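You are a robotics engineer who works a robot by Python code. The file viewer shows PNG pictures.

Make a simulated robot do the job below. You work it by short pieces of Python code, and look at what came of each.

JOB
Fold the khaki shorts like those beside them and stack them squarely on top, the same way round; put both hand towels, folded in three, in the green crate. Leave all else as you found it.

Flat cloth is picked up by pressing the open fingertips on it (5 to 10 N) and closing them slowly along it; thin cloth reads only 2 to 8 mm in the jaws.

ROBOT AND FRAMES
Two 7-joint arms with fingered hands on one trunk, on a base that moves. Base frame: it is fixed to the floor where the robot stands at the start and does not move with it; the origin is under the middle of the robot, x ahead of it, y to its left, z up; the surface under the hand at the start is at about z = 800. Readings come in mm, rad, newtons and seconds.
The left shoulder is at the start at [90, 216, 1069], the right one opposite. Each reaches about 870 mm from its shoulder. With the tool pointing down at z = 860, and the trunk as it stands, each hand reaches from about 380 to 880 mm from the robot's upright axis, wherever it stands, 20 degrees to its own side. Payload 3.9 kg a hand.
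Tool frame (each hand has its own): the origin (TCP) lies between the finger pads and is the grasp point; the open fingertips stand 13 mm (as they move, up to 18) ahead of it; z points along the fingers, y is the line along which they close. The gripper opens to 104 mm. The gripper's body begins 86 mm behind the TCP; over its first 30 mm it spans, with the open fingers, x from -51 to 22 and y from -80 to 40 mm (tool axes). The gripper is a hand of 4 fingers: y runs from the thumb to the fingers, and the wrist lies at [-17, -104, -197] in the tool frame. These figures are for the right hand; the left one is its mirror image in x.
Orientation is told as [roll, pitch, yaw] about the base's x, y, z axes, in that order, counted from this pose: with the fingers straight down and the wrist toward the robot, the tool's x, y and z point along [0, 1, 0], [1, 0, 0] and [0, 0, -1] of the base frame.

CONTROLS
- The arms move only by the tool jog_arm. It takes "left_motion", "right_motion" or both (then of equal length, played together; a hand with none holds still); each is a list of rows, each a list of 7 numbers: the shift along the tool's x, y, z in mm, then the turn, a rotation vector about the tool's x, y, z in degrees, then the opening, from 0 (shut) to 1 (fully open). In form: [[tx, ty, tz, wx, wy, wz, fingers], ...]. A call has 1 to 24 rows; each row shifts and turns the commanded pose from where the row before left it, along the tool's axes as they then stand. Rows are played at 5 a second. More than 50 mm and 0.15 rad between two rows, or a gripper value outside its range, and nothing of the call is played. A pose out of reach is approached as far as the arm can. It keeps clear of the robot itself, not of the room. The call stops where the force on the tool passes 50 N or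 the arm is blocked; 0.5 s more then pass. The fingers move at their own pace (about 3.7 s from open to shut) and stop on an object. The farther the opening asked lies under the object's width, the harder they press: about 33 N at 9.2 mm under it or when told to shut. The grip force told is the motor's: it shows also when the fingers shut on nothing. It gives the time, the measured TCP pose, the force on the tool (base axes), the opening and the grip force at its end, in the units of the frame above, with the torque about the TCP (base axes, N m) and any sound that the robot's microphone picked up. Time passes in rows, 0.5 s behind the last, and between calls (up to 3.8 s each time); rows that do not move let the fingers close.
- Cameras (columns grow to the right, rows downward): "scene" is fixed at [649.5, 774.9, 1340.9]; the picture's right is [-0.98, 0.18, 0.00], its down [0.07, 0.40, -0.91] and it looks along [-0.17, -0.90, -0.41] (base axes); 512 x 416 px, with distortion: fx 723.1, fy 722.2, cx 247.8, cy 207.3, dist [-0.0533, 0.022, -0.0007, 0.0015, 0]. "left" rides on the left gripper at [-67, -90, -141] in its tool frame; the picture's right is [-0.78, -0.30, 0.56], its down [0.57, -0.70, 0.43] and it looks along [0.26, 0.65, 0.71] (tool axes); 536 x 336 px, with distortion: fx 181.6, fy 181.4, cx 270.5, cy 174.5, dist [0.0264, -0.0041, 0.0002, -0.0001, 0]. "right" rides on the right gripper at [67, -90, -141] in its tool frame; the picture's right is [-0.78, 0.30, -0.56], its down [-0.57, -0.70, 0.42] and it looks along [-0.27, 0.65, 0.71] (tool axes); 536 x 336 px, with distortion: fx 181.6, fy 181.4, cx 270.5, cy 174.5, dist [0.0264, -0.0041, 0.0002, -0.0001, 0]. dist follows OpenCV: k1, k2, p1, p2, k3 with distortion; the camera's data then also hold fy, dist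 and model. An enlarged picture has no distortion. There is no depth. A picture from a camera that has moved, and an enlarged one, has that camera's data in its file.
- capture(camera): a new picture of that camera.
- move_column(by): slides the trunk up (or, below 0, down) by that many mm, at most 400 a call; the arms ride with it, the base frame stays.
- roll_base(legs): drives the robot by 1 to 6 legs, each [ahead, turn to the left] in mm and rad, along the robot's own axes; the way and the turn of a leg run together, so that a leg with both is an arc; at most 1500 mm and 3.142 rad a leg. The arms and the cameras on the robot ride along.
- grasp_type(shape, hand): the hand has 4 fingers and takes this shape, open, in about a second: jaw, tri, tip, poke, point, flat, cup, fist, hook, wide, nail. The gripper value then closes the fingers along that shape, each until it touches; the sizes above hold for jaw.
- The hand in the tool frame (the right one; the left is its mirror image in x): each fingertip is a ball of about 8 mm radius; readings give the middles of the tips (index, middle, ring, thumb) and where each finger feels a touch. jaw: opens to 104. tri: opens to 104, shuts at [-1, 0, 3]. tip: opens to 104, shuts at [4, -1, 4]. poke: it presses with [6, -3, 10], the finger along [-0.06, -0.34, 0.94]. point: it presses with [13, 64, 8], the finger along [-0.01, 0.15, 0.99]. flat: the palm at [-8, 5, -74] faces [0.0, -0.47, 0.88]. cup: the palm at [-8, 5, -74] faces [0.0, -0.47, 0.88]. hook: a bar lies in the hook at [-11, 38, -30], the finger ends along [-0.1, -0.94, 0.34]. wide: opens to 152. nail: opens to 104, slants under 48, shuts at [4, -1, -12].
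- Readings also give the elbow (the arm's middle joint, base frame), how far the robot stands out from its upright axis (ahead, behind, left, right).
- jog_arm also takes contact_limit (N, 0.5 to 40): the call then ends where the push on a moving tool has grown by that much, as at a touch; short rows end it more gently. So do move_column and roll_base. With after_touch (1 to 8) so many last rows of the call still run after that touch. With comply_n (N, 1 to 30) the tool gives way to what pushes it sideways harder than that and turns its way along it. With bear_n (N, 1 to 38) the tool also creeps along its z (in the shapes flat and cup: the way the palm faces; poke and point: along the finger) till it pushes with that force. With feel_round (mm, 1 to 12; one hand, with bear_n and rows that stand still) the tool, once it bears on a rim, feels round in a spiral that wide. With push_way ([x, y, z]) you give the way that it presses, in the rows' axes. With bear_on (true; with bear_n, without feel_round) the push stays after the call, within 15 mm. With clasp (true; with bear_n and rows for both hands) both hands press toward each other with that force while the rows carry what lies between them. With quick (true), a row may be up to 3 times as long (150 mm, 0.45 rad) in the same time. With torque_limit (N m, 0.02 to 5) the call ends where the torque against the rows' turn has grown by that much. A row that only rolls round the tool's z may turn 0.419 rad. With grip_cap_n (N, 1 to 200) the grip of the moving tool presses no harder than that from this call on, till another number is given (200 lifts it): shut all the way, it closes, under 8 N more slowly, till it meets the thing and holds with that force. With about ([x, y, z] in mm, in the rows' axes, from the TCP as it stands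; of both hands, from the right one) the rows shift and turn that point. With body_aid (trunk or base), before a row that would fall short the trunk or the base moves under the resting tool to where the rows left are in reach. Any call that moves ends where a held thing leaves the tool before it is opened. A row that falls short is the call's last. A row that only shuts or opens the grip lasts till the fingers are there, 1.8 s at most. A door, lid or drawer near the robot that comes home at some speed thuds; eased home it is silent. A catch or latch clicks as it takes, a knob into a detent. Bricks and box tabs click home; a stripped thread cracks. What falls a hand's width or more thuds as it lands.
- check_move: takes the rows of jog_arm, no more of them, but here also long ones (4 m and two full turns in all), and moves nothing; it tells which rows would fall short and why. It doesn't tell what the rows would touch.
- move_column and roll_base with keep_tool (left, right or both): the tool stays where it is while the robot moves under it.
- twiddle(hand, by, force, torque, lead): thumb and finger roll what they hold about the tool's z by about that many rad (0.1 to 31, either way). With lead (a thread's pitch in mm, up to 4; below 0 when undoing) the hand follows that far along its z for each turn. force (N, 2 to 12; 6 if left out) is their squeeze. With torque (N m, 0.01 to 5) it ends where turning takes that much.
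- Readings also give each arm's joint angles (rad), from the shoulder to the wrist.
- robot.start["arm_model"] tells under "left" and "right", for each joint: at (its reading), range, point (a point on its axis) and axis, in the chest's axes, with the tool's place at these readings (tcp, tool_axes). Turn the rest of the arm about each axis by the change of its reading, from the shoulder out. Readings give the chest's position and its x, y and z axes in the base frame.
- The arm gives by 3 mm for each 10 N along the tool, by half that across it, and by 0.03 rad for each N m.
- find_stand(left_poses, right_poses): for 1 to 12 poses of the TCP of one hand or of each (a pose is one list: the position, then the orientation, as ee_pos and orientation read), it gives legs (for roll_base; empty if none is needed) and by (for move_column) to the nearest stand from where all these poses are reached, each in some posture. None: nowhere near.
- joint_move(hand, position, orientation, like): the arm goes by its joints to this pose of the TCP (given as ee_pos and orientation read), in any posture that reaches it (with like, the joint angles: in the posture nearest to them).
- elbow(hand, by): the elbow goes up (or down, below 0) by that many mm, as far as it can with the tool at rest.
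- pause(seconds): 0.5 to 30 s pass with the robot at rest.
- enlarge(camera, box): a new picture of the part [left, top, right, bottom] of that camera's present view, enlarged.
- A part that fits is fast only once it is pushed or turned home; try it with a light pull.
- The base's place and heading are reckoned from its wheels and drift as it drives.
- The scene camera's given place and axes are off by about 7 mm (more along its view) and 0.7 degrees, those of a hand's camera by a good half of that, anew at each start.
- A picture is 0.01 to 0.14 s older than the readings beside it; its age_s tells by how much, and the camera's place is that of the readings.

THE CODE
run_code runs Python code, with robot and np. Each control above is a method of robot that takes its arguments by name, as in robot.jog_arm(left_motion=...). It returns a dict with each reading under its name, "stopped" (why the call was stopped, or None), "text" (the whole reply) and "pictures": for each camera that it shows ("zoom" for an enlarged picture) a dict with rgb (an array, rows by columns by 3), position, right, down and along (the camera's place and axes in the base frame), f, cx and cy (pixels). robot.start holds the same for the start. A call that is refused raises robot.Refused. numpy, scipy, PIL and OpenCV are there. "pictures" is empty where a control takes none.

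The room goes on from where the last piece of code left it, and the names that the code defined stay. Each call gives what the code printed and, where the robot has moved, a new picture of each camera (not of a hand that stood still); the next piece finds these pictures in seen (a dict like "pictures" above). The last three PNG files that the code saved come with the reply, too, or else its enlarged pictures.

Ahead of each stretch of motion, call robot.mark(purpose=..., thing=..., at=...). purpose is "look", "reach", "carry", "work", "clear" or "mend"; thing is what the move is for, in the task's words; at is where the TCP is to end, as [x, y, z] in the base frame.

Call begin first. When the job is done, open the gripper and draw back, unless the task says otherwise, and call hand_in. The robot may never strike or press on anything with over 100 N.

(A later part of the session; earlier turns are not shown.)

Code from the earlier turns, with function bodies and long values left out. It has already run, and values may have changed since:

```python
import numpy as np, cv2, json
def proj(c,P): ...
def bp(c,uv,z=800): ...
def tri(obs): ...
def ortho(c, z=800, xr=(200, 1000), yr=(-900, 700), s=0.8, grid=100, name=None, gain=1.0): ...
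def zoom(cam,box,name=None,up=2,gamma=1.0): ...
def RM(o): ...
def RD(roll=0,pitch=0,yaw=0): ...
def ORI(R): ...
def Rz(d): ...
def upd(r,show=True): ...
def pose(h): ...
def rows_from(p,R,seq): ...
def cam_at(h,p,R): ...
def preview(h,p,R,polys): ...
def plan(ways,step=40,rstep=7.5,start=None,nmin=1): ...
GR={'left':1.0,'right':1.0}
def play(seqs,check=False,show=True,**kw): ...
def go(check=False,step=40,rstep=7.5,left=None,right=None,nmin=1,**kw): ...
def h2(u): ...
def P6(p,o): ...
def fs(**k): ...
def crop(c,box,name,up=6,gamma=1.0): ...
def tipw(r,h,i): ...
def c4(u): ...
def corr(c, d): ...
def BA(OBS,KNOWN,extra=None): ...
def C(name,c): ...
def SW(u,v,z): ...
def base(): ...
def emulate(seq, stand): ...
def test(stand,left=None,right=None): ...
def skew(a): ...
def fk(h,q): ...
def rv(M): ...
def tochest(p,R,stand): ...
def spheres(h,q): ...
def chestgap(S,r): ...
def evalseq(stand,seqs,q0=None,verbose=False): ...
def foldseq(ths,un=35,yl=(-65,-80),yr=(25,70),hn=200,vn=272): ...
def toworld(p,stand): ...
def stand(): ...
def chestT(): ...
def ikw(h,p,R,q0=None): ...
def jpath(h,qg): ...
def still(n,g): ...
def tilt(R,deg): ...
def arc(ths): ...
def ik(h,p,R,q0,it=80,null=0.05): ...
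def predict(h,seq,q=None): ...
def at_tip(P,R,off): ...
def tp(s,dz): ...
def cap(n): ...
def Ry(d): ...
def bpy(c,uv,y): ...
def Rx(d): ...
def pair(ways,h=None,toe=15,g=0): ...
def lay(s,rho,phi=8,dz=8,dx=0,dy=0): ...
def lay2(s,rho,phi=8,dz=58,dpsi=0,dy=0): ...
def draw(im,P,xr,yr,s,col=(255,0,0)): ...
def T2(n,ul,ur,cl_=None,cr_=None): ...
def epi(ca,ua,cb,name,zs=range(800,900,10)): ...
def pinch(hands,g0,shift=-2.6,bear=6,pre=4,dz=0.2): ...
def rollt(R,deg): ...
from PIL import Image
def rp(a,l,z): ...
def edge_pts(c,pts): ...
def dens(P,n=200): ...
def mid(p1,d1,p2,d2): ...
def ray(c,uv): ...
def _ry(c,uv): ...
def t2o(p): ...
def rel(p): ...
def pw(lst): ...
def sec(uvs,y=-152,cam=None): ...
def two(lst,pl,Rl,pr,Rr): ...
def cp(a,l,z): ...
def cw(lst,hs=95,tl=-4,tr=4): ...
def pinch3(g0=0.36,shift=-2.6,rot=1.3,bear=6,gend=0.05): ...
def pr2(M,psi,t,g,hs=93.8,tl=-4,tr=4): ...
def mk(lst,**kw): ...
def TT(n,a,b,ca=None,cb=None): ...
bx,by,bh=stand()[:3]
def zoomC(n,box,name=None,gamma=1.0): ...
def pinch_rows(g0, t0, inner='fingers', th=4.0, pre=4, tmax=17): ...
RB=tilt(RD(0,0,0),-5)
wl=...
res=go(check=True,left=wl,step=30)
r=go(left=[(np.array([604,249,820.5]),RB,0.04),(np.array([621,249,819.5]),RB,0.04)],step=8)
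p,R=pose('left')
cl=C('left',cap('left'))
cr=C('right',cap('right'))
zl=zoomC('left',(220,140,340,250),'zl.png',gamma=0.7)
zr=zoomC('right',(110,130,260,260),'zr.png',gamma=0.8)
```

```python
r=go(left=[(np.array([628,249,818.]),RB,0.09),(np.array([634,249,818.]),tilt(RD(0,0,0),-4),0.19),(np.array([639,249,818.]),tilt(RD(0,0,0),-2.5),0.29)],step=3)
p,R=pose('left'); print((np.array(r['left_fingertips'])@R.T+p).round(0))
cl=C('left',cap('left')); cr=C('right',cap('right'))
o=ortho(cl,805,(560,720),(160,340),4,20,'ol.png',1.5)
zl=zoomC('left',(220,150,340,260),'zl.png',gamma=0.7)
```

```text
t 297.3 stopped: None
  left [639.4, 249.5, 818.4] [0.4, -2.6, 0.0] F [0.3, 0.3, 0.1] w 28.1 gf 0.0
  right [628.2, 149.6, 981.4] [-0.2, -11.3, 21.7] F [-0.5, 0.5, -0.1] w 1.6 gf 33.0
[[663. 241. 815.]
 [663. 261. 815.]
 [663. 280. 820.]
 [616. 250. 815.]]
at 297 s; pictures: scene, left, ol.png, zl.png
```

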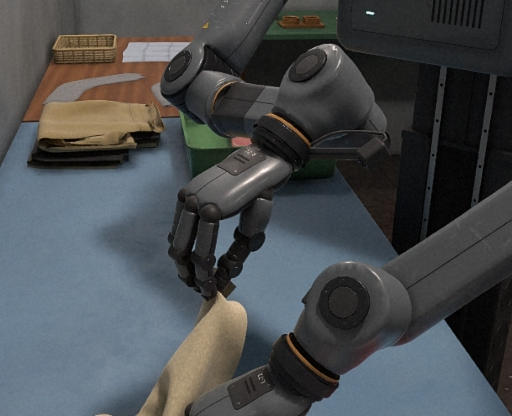

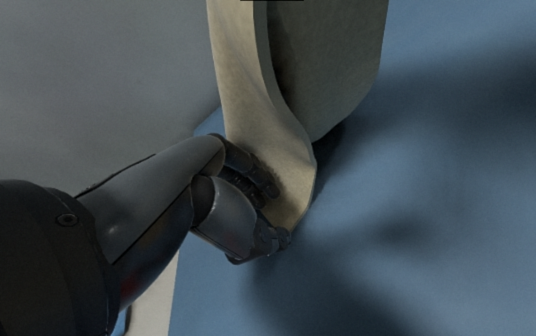

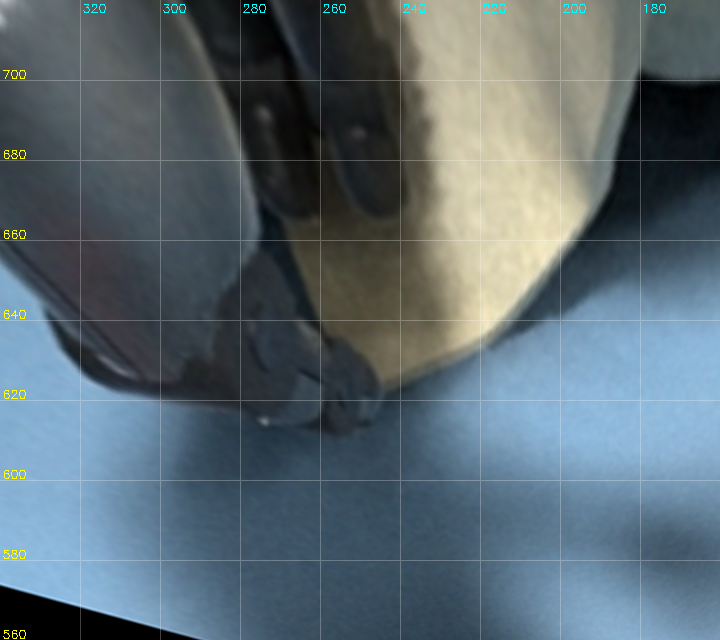

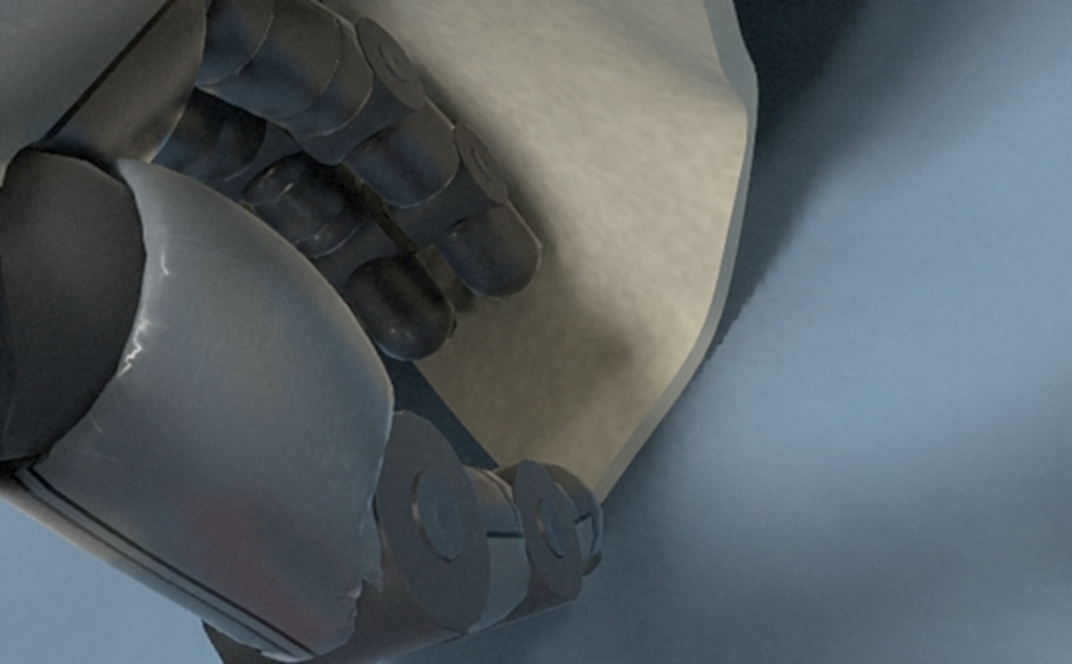

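```python
r=go(left=[(np.array([647,243,818.]),tilt(RD(0,0,0),-6),0.14)],step=3)
robot.mark(purpose="work", thing="cream hand towel, second corner", at=[655,243,814])
rows=[[0,0,0.3,0,0,0,0.14]]*4+[[0,2.45,0.2,0,0,0,g] for g in (0.19,0.24,0.29)]+[[0,0,0,0,0,0,0.29]]
r=robot.jog_arm(left_motion=rows,bear_n=5); upd(r); GR['left']=0.29
p,R=pose('left'); print((np.array(r['left_fingertips'])@R.T+p).round(0))
cl=C('left',cap('left')); cr=C('right',cap('right'))
o=ortho(cl,805,(560,720),(160,340),4,20,'ol.png',1.5)
zl=zoomC('left',(220,150,340,260),'zl.png',gamma=0.7)
```

```text
t 298.6 stopped: None
  left [646.2, 242.7, 817.4] [-0.4, -5.8, 0.1] F [0.1, 0.4, -0.5] w 12.9 gf 0.1
  right [628.1, 149.7, 981.4] [-0.2, -11.3, 21.7] F [-0.1, 0.3, -0.2] w 1.6 gf 32.7
t 300.7 stopped: None
  left [655.2, 243.2, 814.7] [-0.3, -5.8, 0.1] F [0.5, 1.1, 6.7] w 32.4 gf 2.1
  right [627.6, 149.3, 981.7] [-0.2, -11.4, 21.7] F [-0.1, 0.8, -0.9] w 1.6 gf 32.6
[[678. 234. 814.]
 [678. 254. 813.]
 [678. 273. 816.]
 [631. 243. 810.]]
at 301 s; pictures: scene, left, ol.png, zl.png
```

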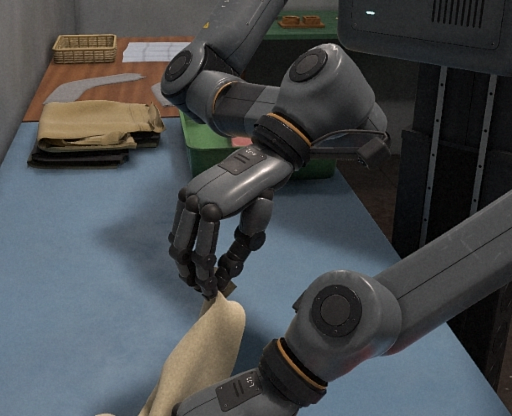

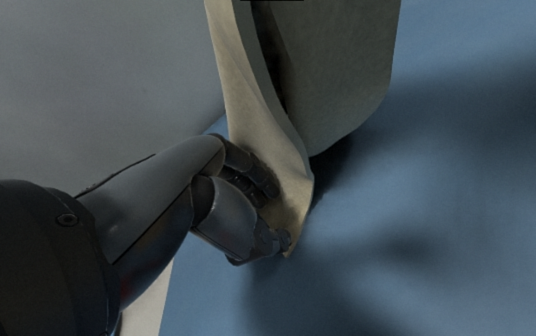

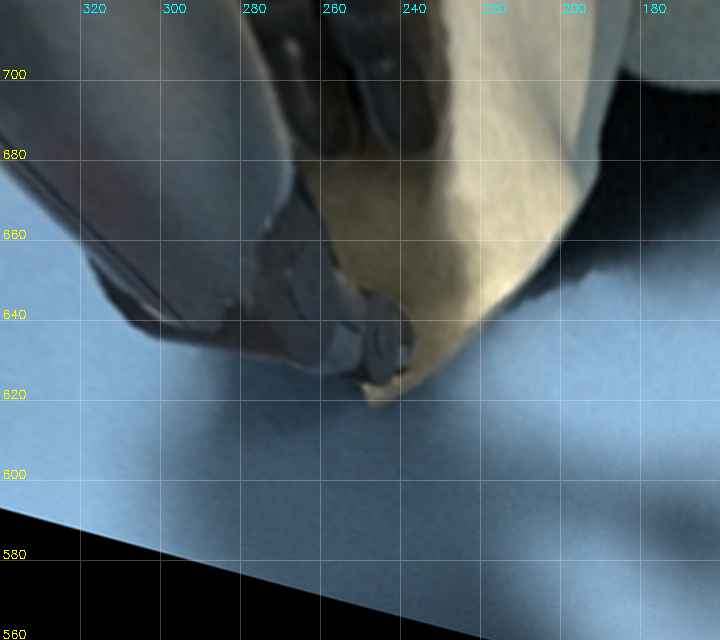

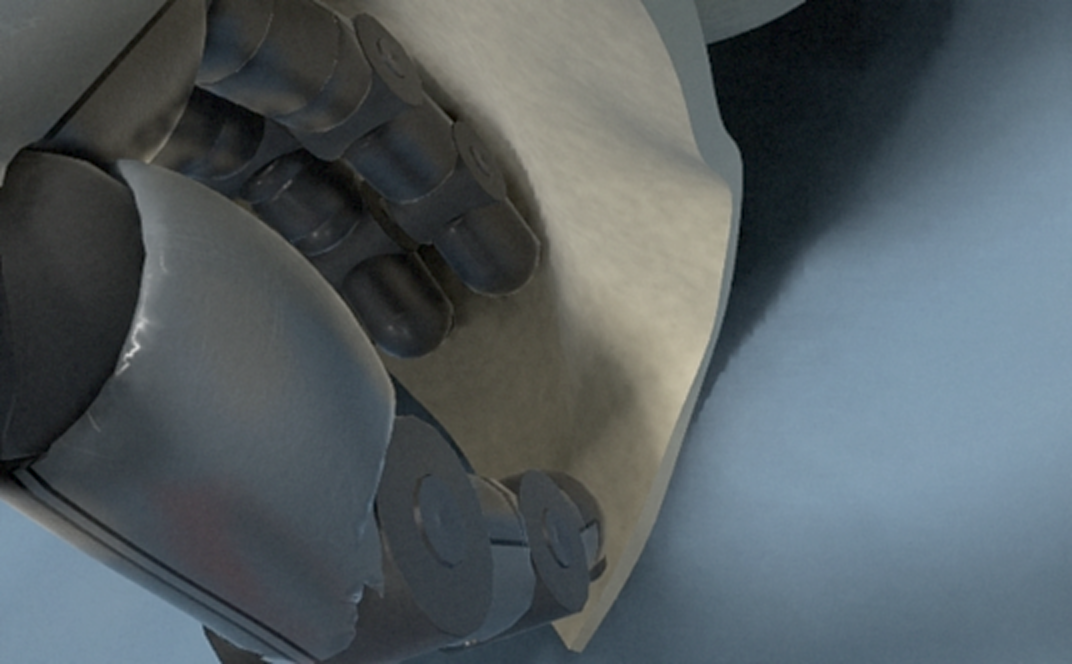

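```python
rows=[[0,0,0.1,1.6,0,0,0.29]]*2+[[0,0,0.1,0,0,0,0.29]]*2+[[0,1.0,0.1,0,0,0,g] for g in (0.25,0.21,0.17,0.13,0.08,0.03)]+[[0,0,0,0,0,0,0]]*3
r=robot.jog_arm(left_motion=rows,bear_n=8); upd(r); GR['left']=0.0; print(r['left_fingertips'])
cl=C('left',cap('left')); cr=C('right',cap('right'))
zl=zoomC('left',(220,150,340,260),'zl.png',gamma=0.7)
zr=zoomC('right',(110,110,300,260),'zr.png',gamma=0.8)
```

```text
t 303.9 stopped: None
  left [662.3, 242.3, 811.1] [-0.4, -2.9, 0.0] F [0.2, -0.9, 8.7] w 4.7 gf 33.6
  right [627.3, 148.8, 982.1] [-0.2, -11.4, 21.7] F [-0.2, 0.4, -0.5] w 0.8 gf 32.5
[[-8.5, 9.9, 2.2], [10.6, 9.1, 3.3], [30.1, 6.0, 1.6], [0.4, -2.3, 0.2]]
at 304 s; pictures: scene, left, zl.png, zr.png
```

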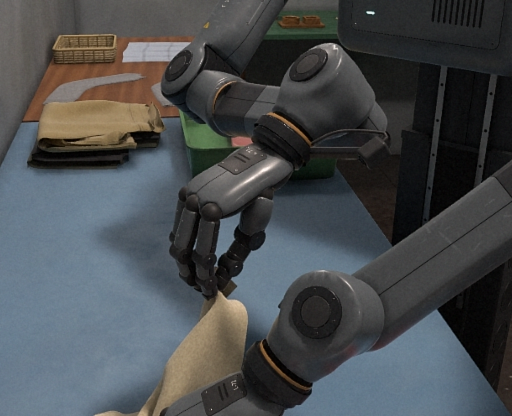

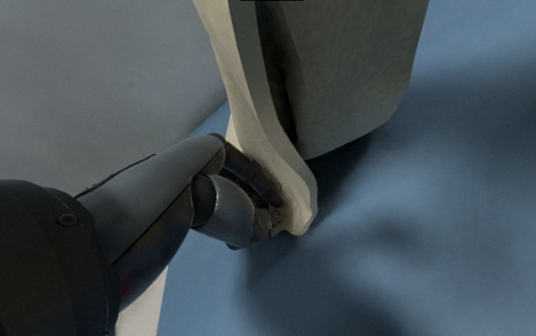

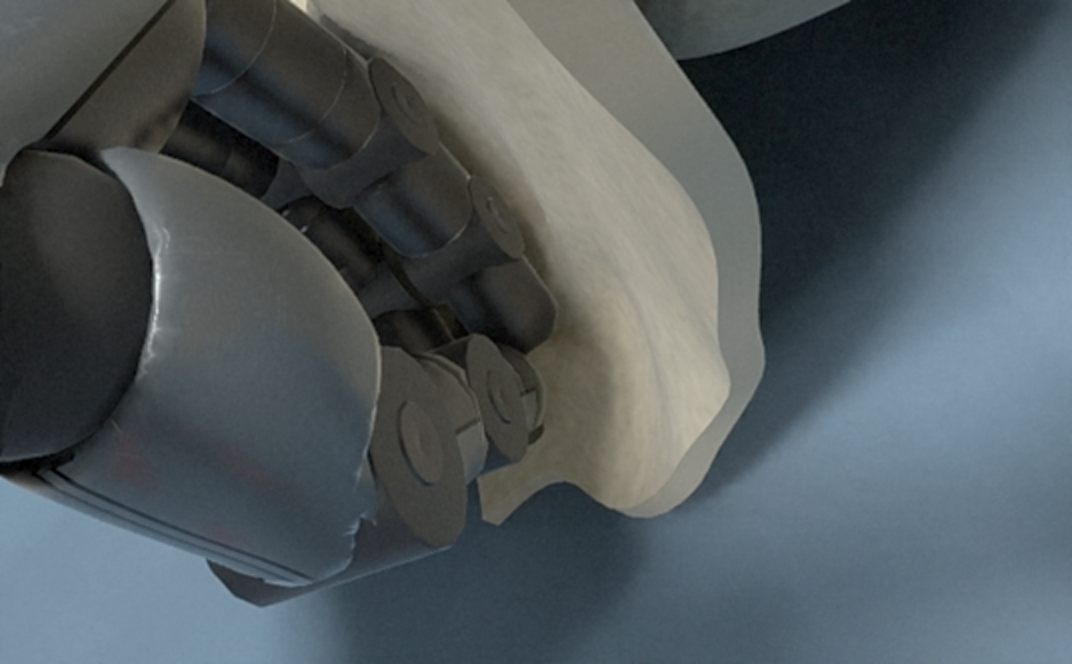

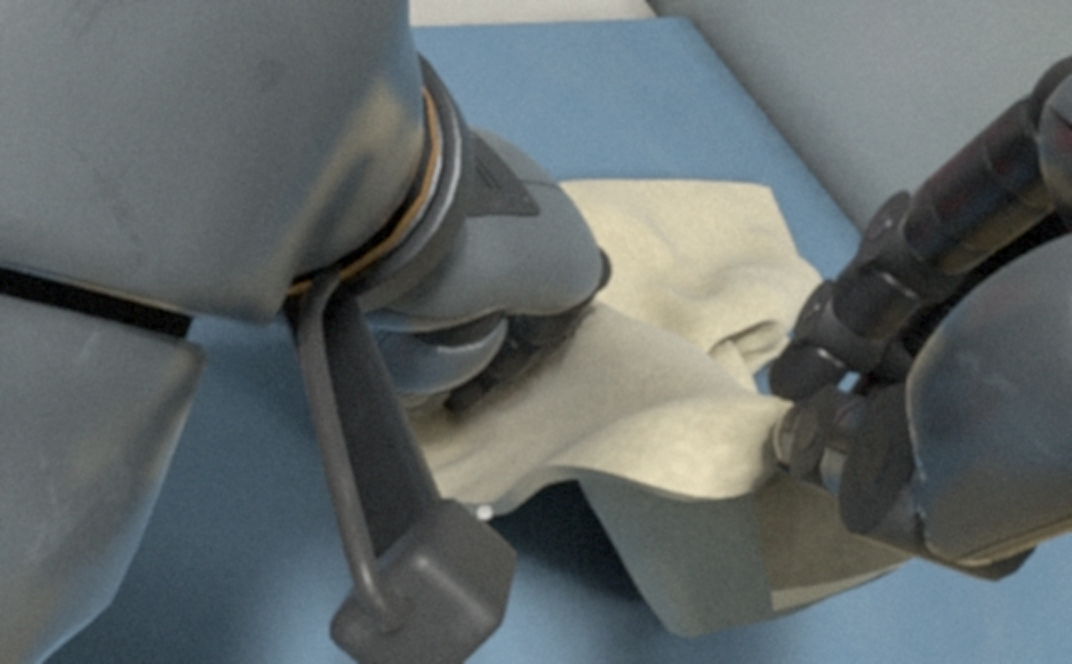

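```python
pl,Rl=pose('left'); pr,Rr=pose('right')
robot.mark(purpose="carry", thing="cream hand towel", at=rp(535,0,1150).round().tolist())
w=pair([(rp(535,0,1150),bh,30,0,91)],h=91,toe=14)
wl=[(pl+[-2,4,30],Rl,0),(np.array([635,272,945.]),tilt(RD(0,0,8),-10),0),(np.array([592,245,1050.]),tilt(RD(0,0,17),-20),0)]+w['left']
wr=[(pr+[0,-5,2],Rr,0),(np.array([640,105,1008.]),tilt(RD(0,0,32),-15),0),(np.array([660,78,1075.]),tilt(RD(0,0,43),-22),0)]+w['right']
res=go(check=True,left=wl,right=wr,step=26)
if 'short' not in str(res):
    r=go(left=wl,right=wr,step=26); print(r['left_fingertips'],r['right_fingertips'])
    cl=C('left',cap('left')); cr=C('right',cap('right'))
    for n,c in (('left',cl),('right',cr)):
        Image.fromarray(np.asarray(c['rgb']).astype(np.uint8)).resize((1072,672),Image.LANCZOS).save(f'{n}_now.png')
    zs=zoomC('scene',(60,20,400,300),'zs.png',gamma=0.8)
```

```text
15 rows; every row is in reach
left fingertips at the last pose, as now bent (base frame): [[571.0, 189.0, 1146.0], [562.0, 205.0, 1148.0], [550.0, 220.0, 1151.0], [557.0, 191.0, 1144.0]]
right fingertips at the last pose, as now bent (base frame): [[673.0, 65.0, 1150.0], [688.0, 54.0, 1153.0], [696.0, 34.0, 1155.0], [670.0, 50.0, 1149.0]]
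t 307.4 stopped: None
  left [558.0, 191.0, 1145.3] [8.1, -28.9, 22.4] F [0.7, 0.9, -0.2] w 0.4 gf 32.9
  right [671.4, 50.7, 1150.2] [-8.0, -29.0, 54.9] F [-0.4, 0.4, -0.4] w 0.4 gf 33.2
[[-6.8, 7.8, 2.4], [10.6, 7.5, 3.3], [29.9, 2.4, 1.2], [1.6, 5.2, -1.7]] [[8.1, 11.0, 5.5], [-12.4, 10.8, 4.8], [-29.9, 2.5, -0.3], [1.1, -1.9, 0.3]]
at 309 s; pictures: scene, right, left, left_now.png, right_now.png, zs.png
```

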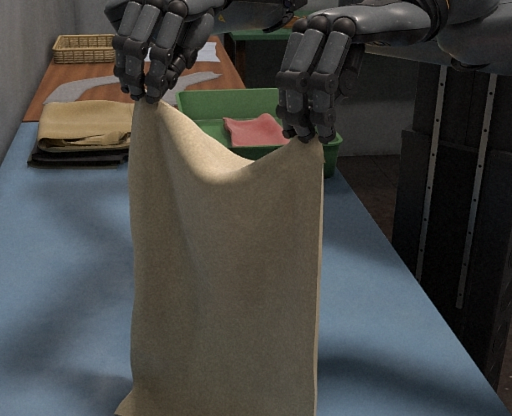

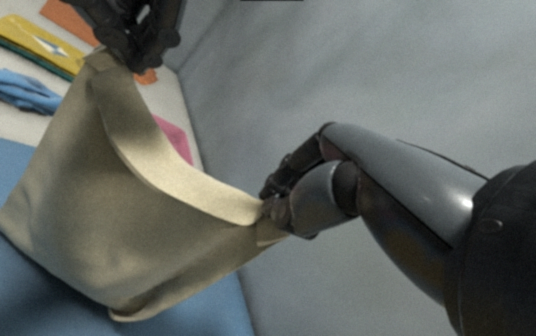

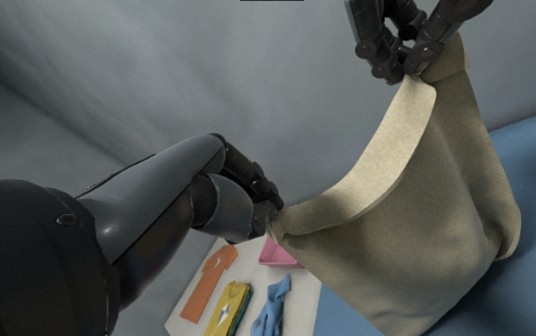

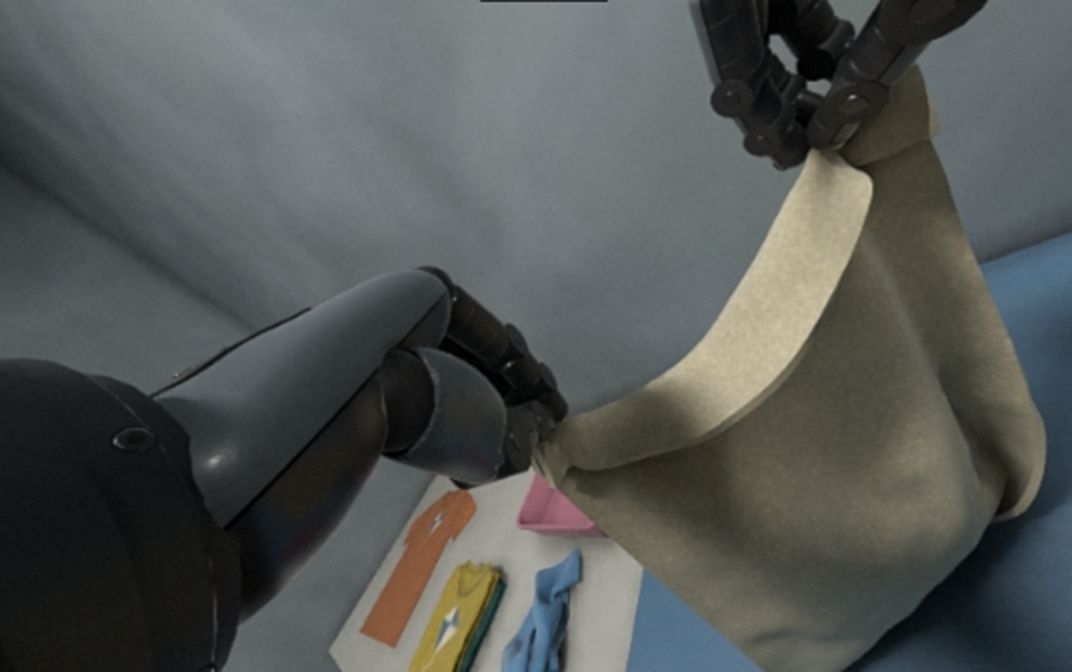

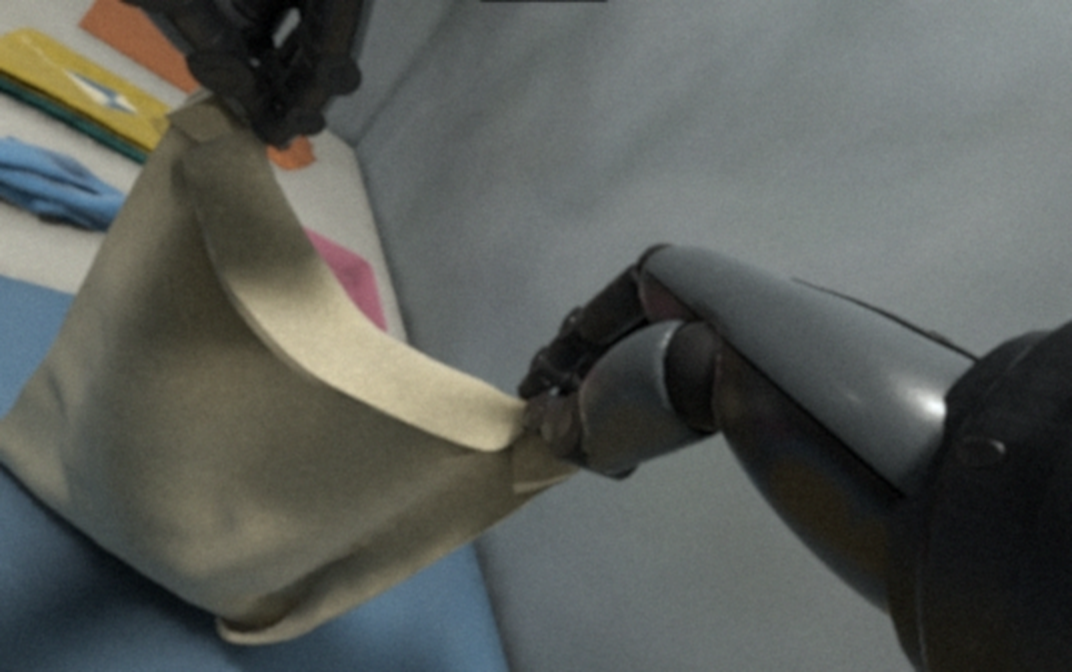

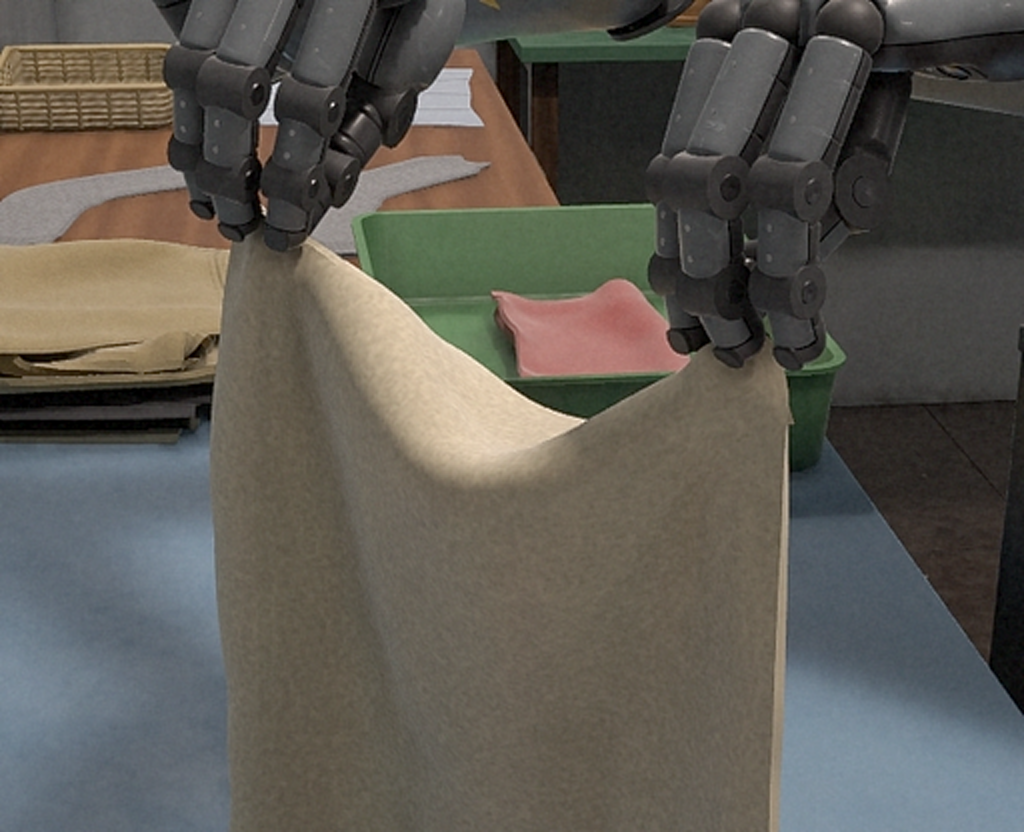

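```python
w=pair([(rp(580,0,1205),bh,35,0,95),(rp(640,0,1255),bh,40,0,99)],h=99,toe=12)
res=go(check=True,**w,step=22)
if 'short' not in str(res):
    robot.mark(purpose="carry", thing="cream hand towel", at=[730,-285,1255])
    r=go(**w,step=22); print(r['left_fingertips'],r['right_fingertips'])
    cl=C('left',cap('left')); cr=C('right',cap('right'))
    zl=zoomC('left',(220,0,536,300),'zl.png',gamma=0.8)
    zr=zoomC('right',(0,0,320,300),'zr.png',gamma=0.8)
```

```text
8 rows; every row is in reach
left fingertips at the last pose, as now bent (base frame): [[646.0, 262.0, 1257.0], [637.0, 278.0, 1258.0], [623.0, 292.0, 1260.0], [637.0, 266.0, 1260.0]]
right fingertips at the last pose, as now bent (base frame): [[760.0, 124.0, 1257.0], [774.0, 111.0, 1260.0], [782.0, 92.0, 1261.0], [757.0, 110.0, 1254.0]]
t 311.3 stopped: None
  left [634.4, 264.2, 1255.6] [10.1, -38.6, 23.2] F [0.9, 0.7, 0.1] w 0.4 gf 32.8
  right [758.2, 109.4, 1255.0] [-10.0, -39.3, 54.2] F [-0.5, 0.2, -0.2] w 0.4 gf 32.5
[[-6.8, 7.8, 2.4], [10.6, 7.5, 3.3], [29.9, 2.4, 1.2], [1.6, 5.2, -1.7]] [[8.1, 11.0, 5.5], [-12.4, 10.8, 4.8], [-29.9, 2.5, -0.3], [1.1, -1.9, 0.3]]
at 312 s; pictures: scene, right, left, zl.png, zr.png
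```

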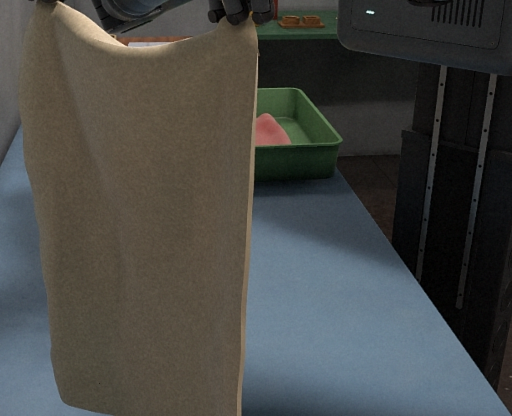

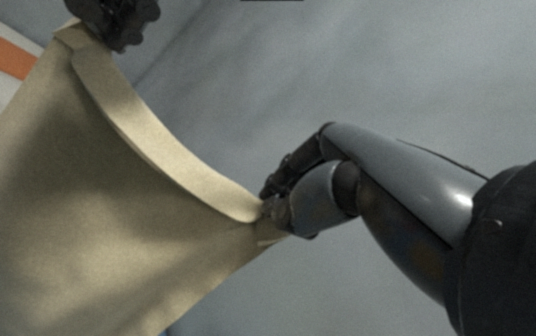

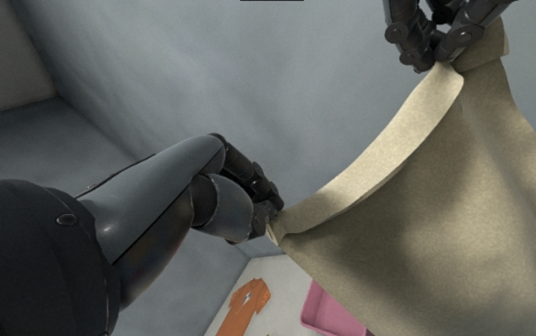

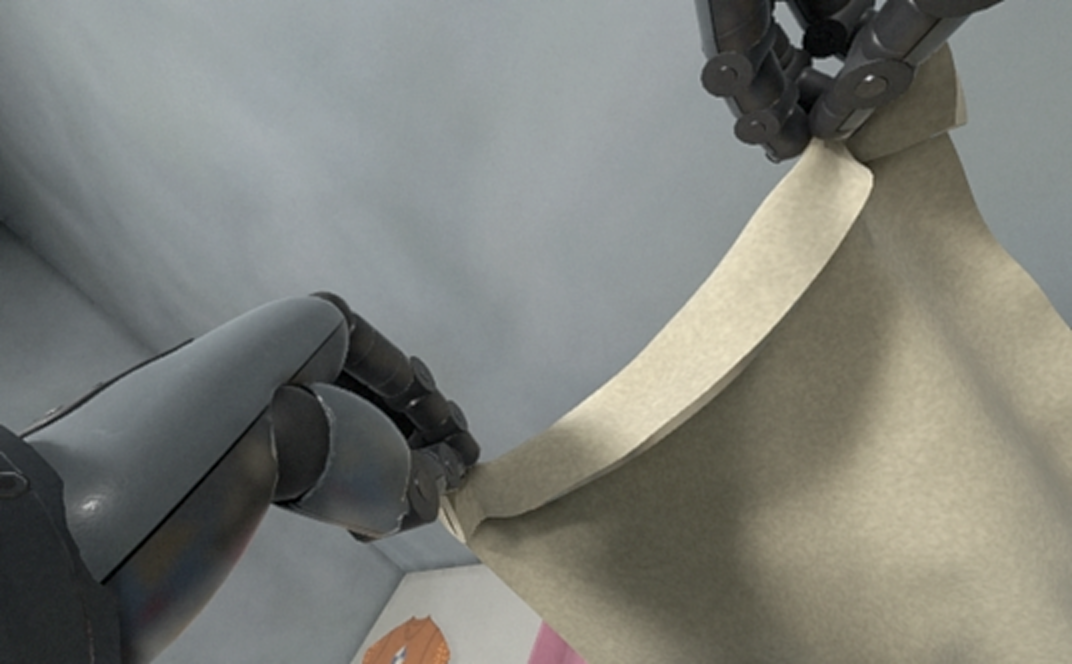

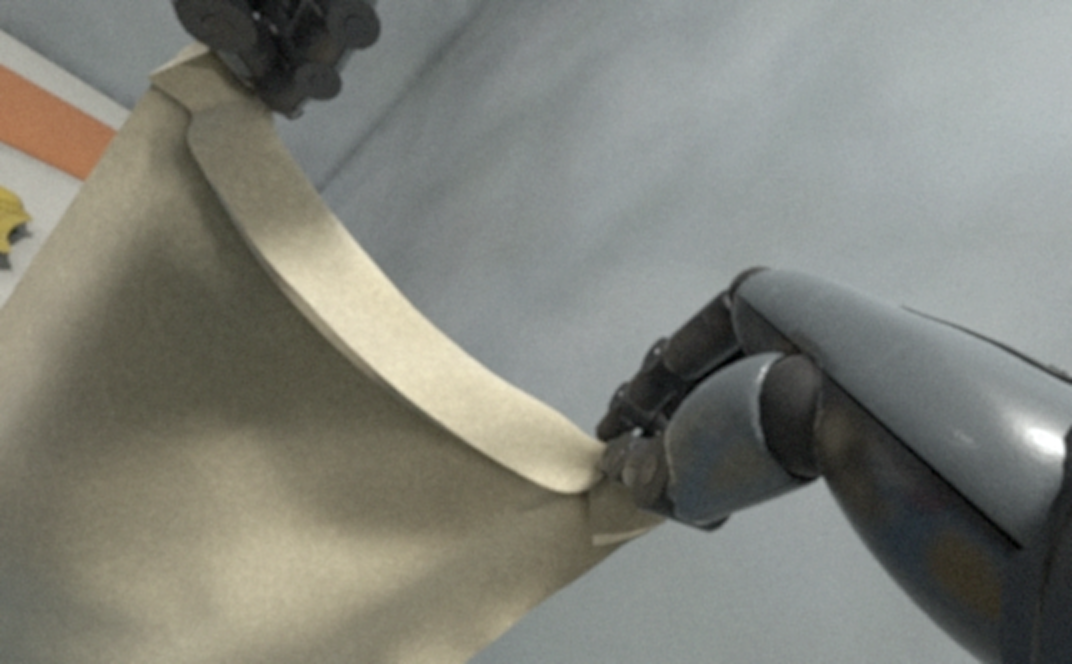

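```python
r=robot.roll_base(legs=[[-112,np.radians(-42.5)]]); upd(r); print(stand(), r['left_fingertips'],r['right_fingertips'])
cs=C('scene',cap('scene'))
zs=zoomC('scene',(0,0,300,300),'zs.png',gamma=0.8)
```

```text
t 318.1 stopped: None
  left [740.6, -176.5, 1253.3] [9.9, -39.0, -18.2] F [0.8, 0.2, 0.7] w 0.4 gf 32.9
  right [730.5, -373.9, 1254.4] [-10.1, -39.2, 12.7] F [-0.3, 0.6, -0.5] w 0.4 gf 33.6
(94.2, -243.6, np.float64(-3.20856365273261), 239.4000000000001) [[-7.4, 7.0, 2.5], [10.5, 8.0, 3.2], [29.9, 2.4, 1.2], [0.6, 3.5, -1.4]] [[8.1, 11.0, 5.5], [-12.4, 10.8, 4.8], [-29.9, 2.5, -0.3], [-0.4, -1.3, 0.1]]
at 318 s; pictures: scene, right, left, zs.png
```

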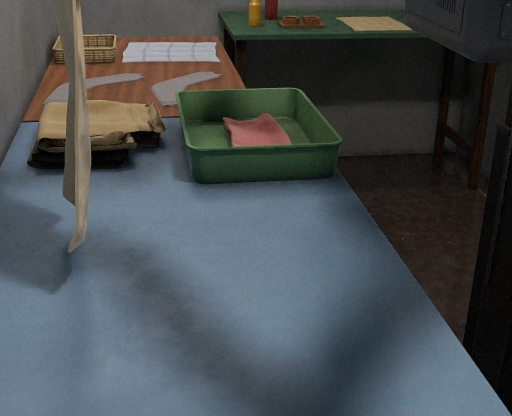

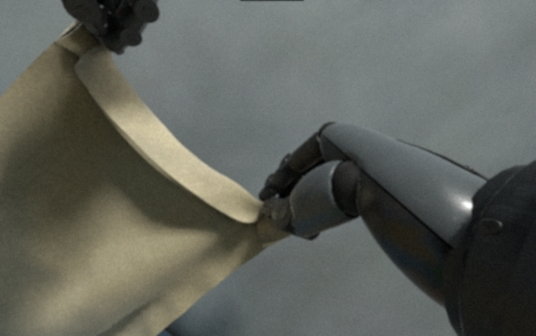

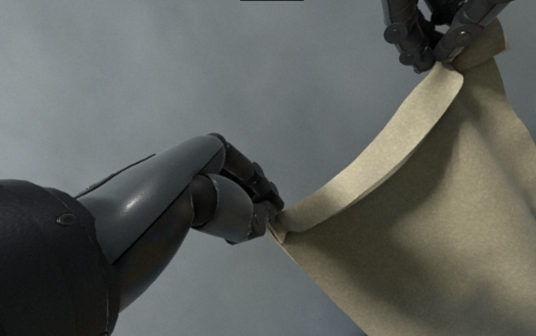

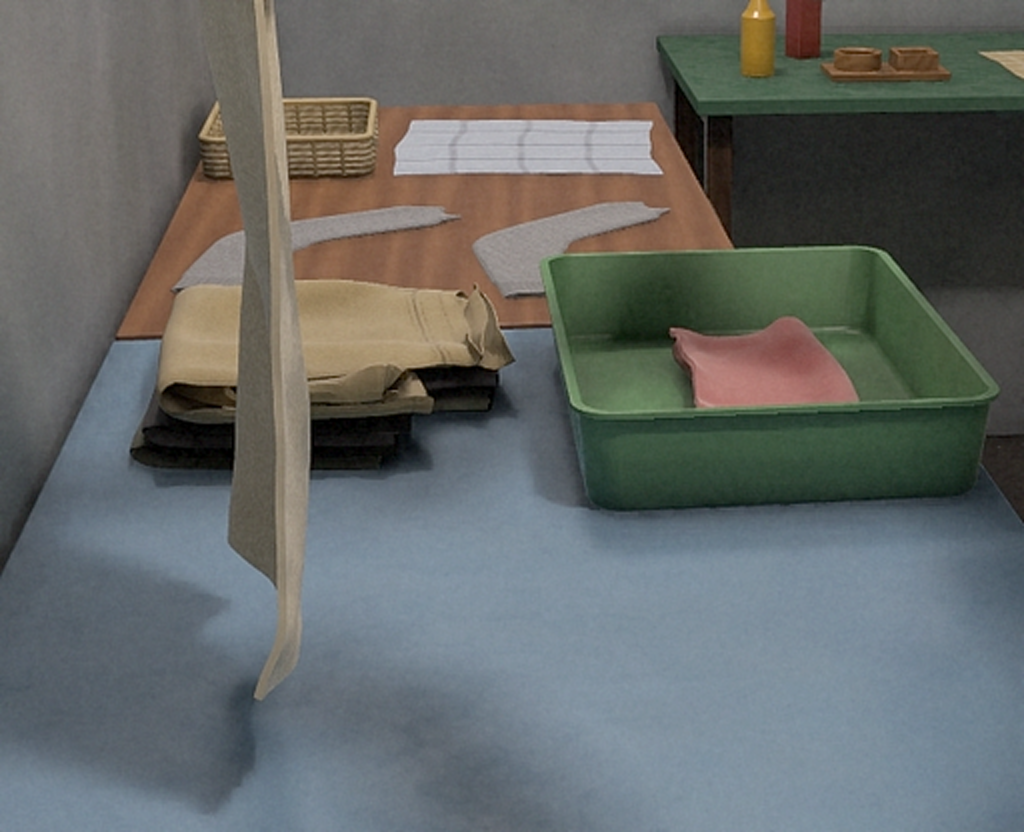

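```python
for z in (840,850,860,870,880):
    a=bp(zs,h2((260,698)),z)[0]; b=bp(zs,h2((230,543)),z)[0]; print(z,a,b,np.linalg.norm(a-b).round(0))
bx,by,bh=stand()[:3]
A=np.array([np.cos(np.radians(bh)),np.sin(np.radians(bh)),0]); Lf=np.array([-A[1],A[0],0])
ways=[(rp(720,0,1250),bh,38,0,99),(rp(775,0,1222),bh,35,0,99),(rp(740,0,1185),bh,32,0,99),(rp(670,0,1140),bh,28,0,99),(rp(605,0,1090),bh,24,0,99),(rp(540,0,1035),bh,18,0,99),(rp(485,0,985),bh,12,0,99),(rp(440,0,940),bh,6,0,99)]
w=pair(ways,h=99,toe=12)
res=go(check=True,**w,step=28)
```

```text
840 [ 725.3 -211.   840. ] [ 752.3 -429.   840. ] 220.0
850 [ 723.7 -191.5  850. ] [ 750.1 -405.2  850. ] 215.0
860 [ 722.  -172.1  860. ] [ 747.9 -381.5  860. ] 211.0
870 [ 720.3 -152.7  870. ] [ 745.7 -357.8  870. ] 207.0
880 [ 718.7 -133.3  880. ] [ 743.5 -334.   880. ] 202.0
21 rows; every row is in reach
left fingertips at the last pose, as now bent (base frame): [[543.0, -179.0, 938.0], [549.0, -162.0, 939.0], [549.0, -142.0, 941.0], [542.0, -171.0, 943.0]]
right fingertips at the last pose, as now bent (base frame): [[537.0, -358.0, 937.0], [540.0, -377.0, 937.0], [534.0, -397.0, 942.0], [526.0, -368.0, 941.0]]
at 322 s; pictures: scene
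```

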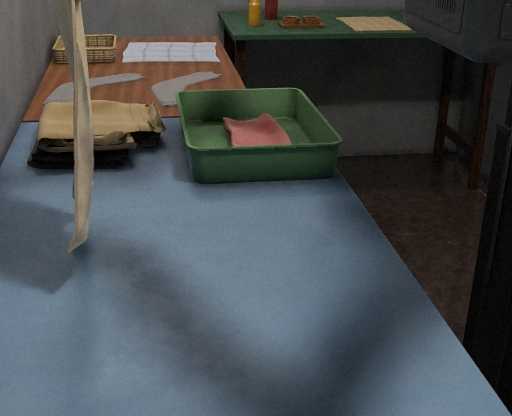

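```python
ways=[(rp(700,0,1248),bh,38,0,99),(rp(745,0,1218),bh,35,0,99),(rp(722,0,1187),bh,32,0,99),(rp(660,0,1148),bh,28,0,99),(rp(598,0,1102),bh,24,0,100),(rp(533,0,1046),bh,18,0,100),(rp(476,0,990),bh,12,0,101),(rp(425,0,940),bh,6,0,101)]
w=pair(ways,h=99,toe=12)
res=go(check=True,**w,step=26)
if 'short' not in str(res):
    robot.mark(purpose="carry", thing="cream hand towel", at=rp(425,0,940).round().tolist())
    r=go(**w,step=26); print(r['left_fingertips'],r['right_fingertips'])
    cl=C('left',cap('left')); cr=C('right',cap('right'));cs=C('scene',cap('scene'))
    zs=zoomC('scene',(20,110,310,345),'zs.png',gamma=0.8)
    o=ortho(cl,804,(500,900),(-470,-90),2,50,'ol.png',1.0);o=ortho(cr,804,(500,900),(-470,-90),2,50,'or.png',1.0)
```

```text
21 rows; every row is in reach
left fingertips at the last pose, as now bent (base frame): [[529.0, -177.0, 938.0], [534.0, -159.0, 939.0], [534.0, -140.0, 941.0], [527.0, -168.0, 943.0]]
right fingertips at the last pose, as now bent (base frame): [[522.0, -359.0, 936.0], [525.0, -378.0, 937.0], [519.0, -398.0, 941.0], [511.0, -369.0, 940.0]]
t 327.0 stopped: None
  left [523.0, -166.9, 940.0] [1.2, -6.0, -15.1] F [0.7, 0.5, 0.3] w 0.0 gf 0.0
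  right [512.2, -369.1, 940.4] [-1.2, -5.7, 8.9] F [0.3, 0.4, 0.2] w 0.4 gf 33.2
[[-6.6, 1.9, 3.1], [10.3, 2.9, 4.4], [30.6, 4.1, -0.2], [2.1, -3.3, -1.3]] [[8.6, 10.1, 3.7], [-12.4, 10.8, 4.8], [-29.9, 2.5, -0.3], [-0.1, 0.5, -0.4]]
at 327 s; pictures: scene, right, left, zs.png, ol.png, or.png
```

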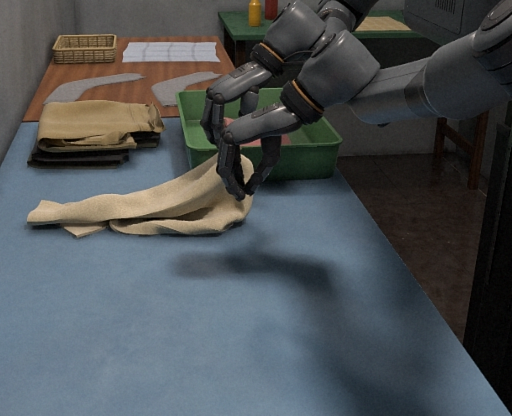

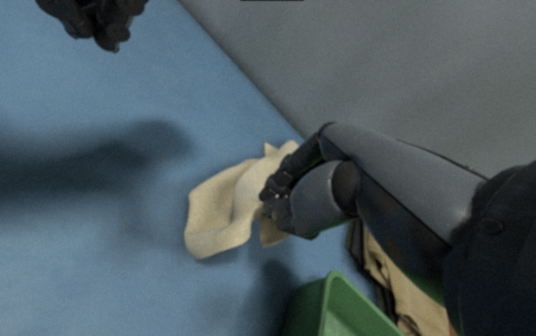

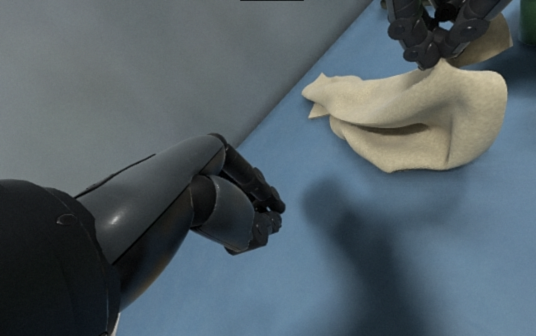

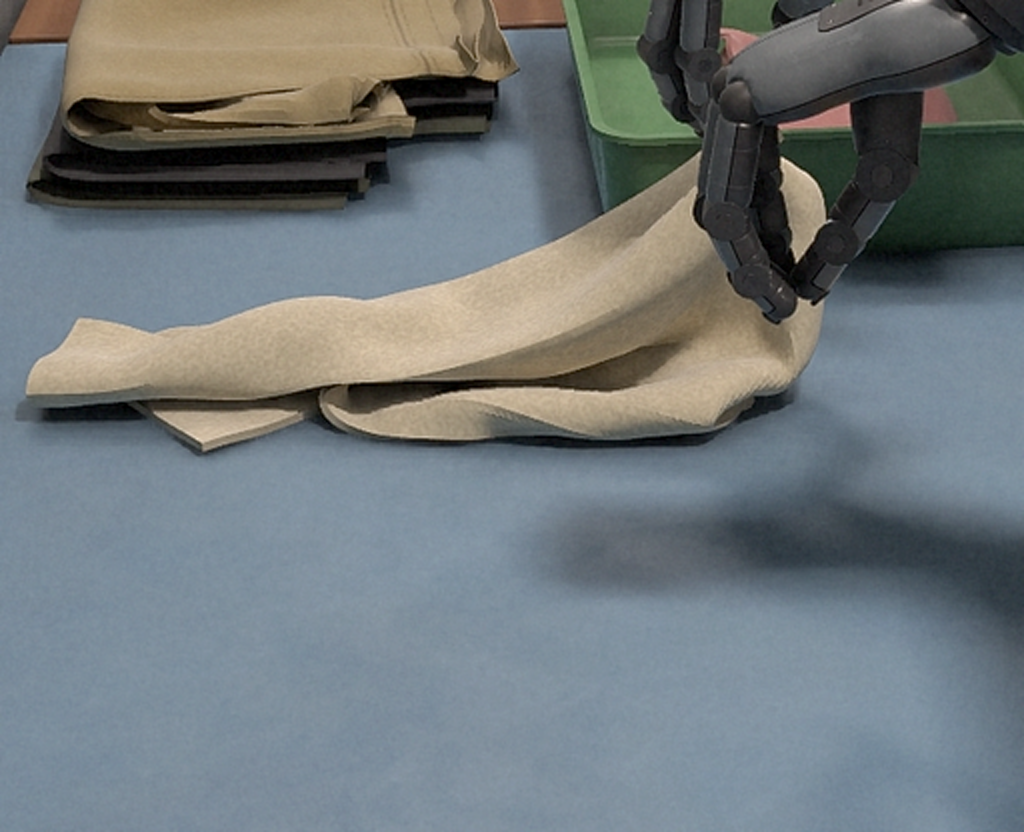

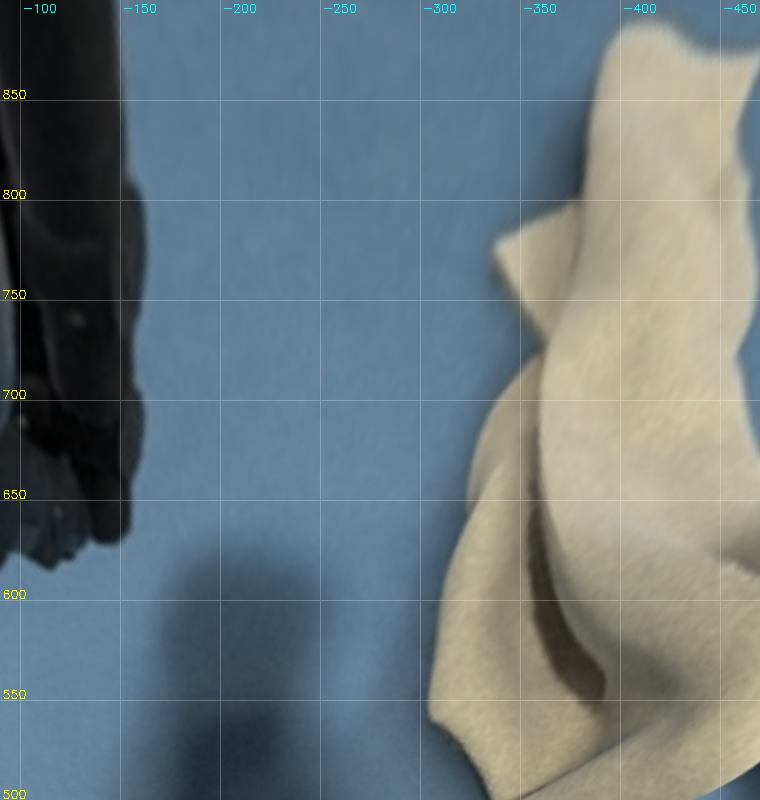

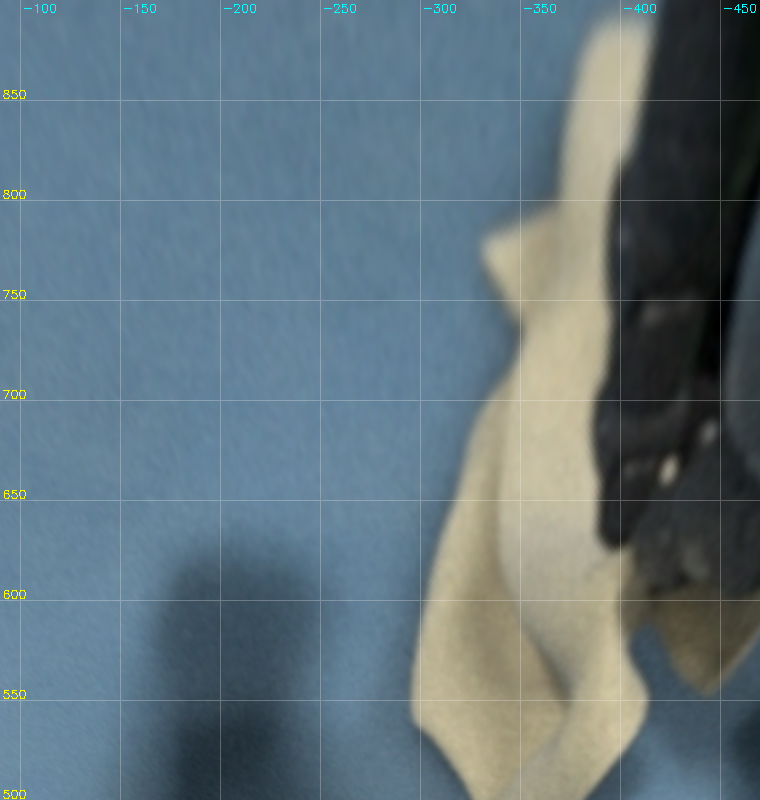

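```python
GR['left']=0.0
zs=zoomC('scene',(20,180,150,260),'zs.png',gamma=0.9)
zs2=zoomC('scene',(135,150,265,255),'zs2.png',gamma=0.9)
zl=zoomC('left',(295,20,536,190),'zl.png',gamma=0.9)
```

```text
at 327 s; pictures: zs.png, zs2.png, zl.png
```

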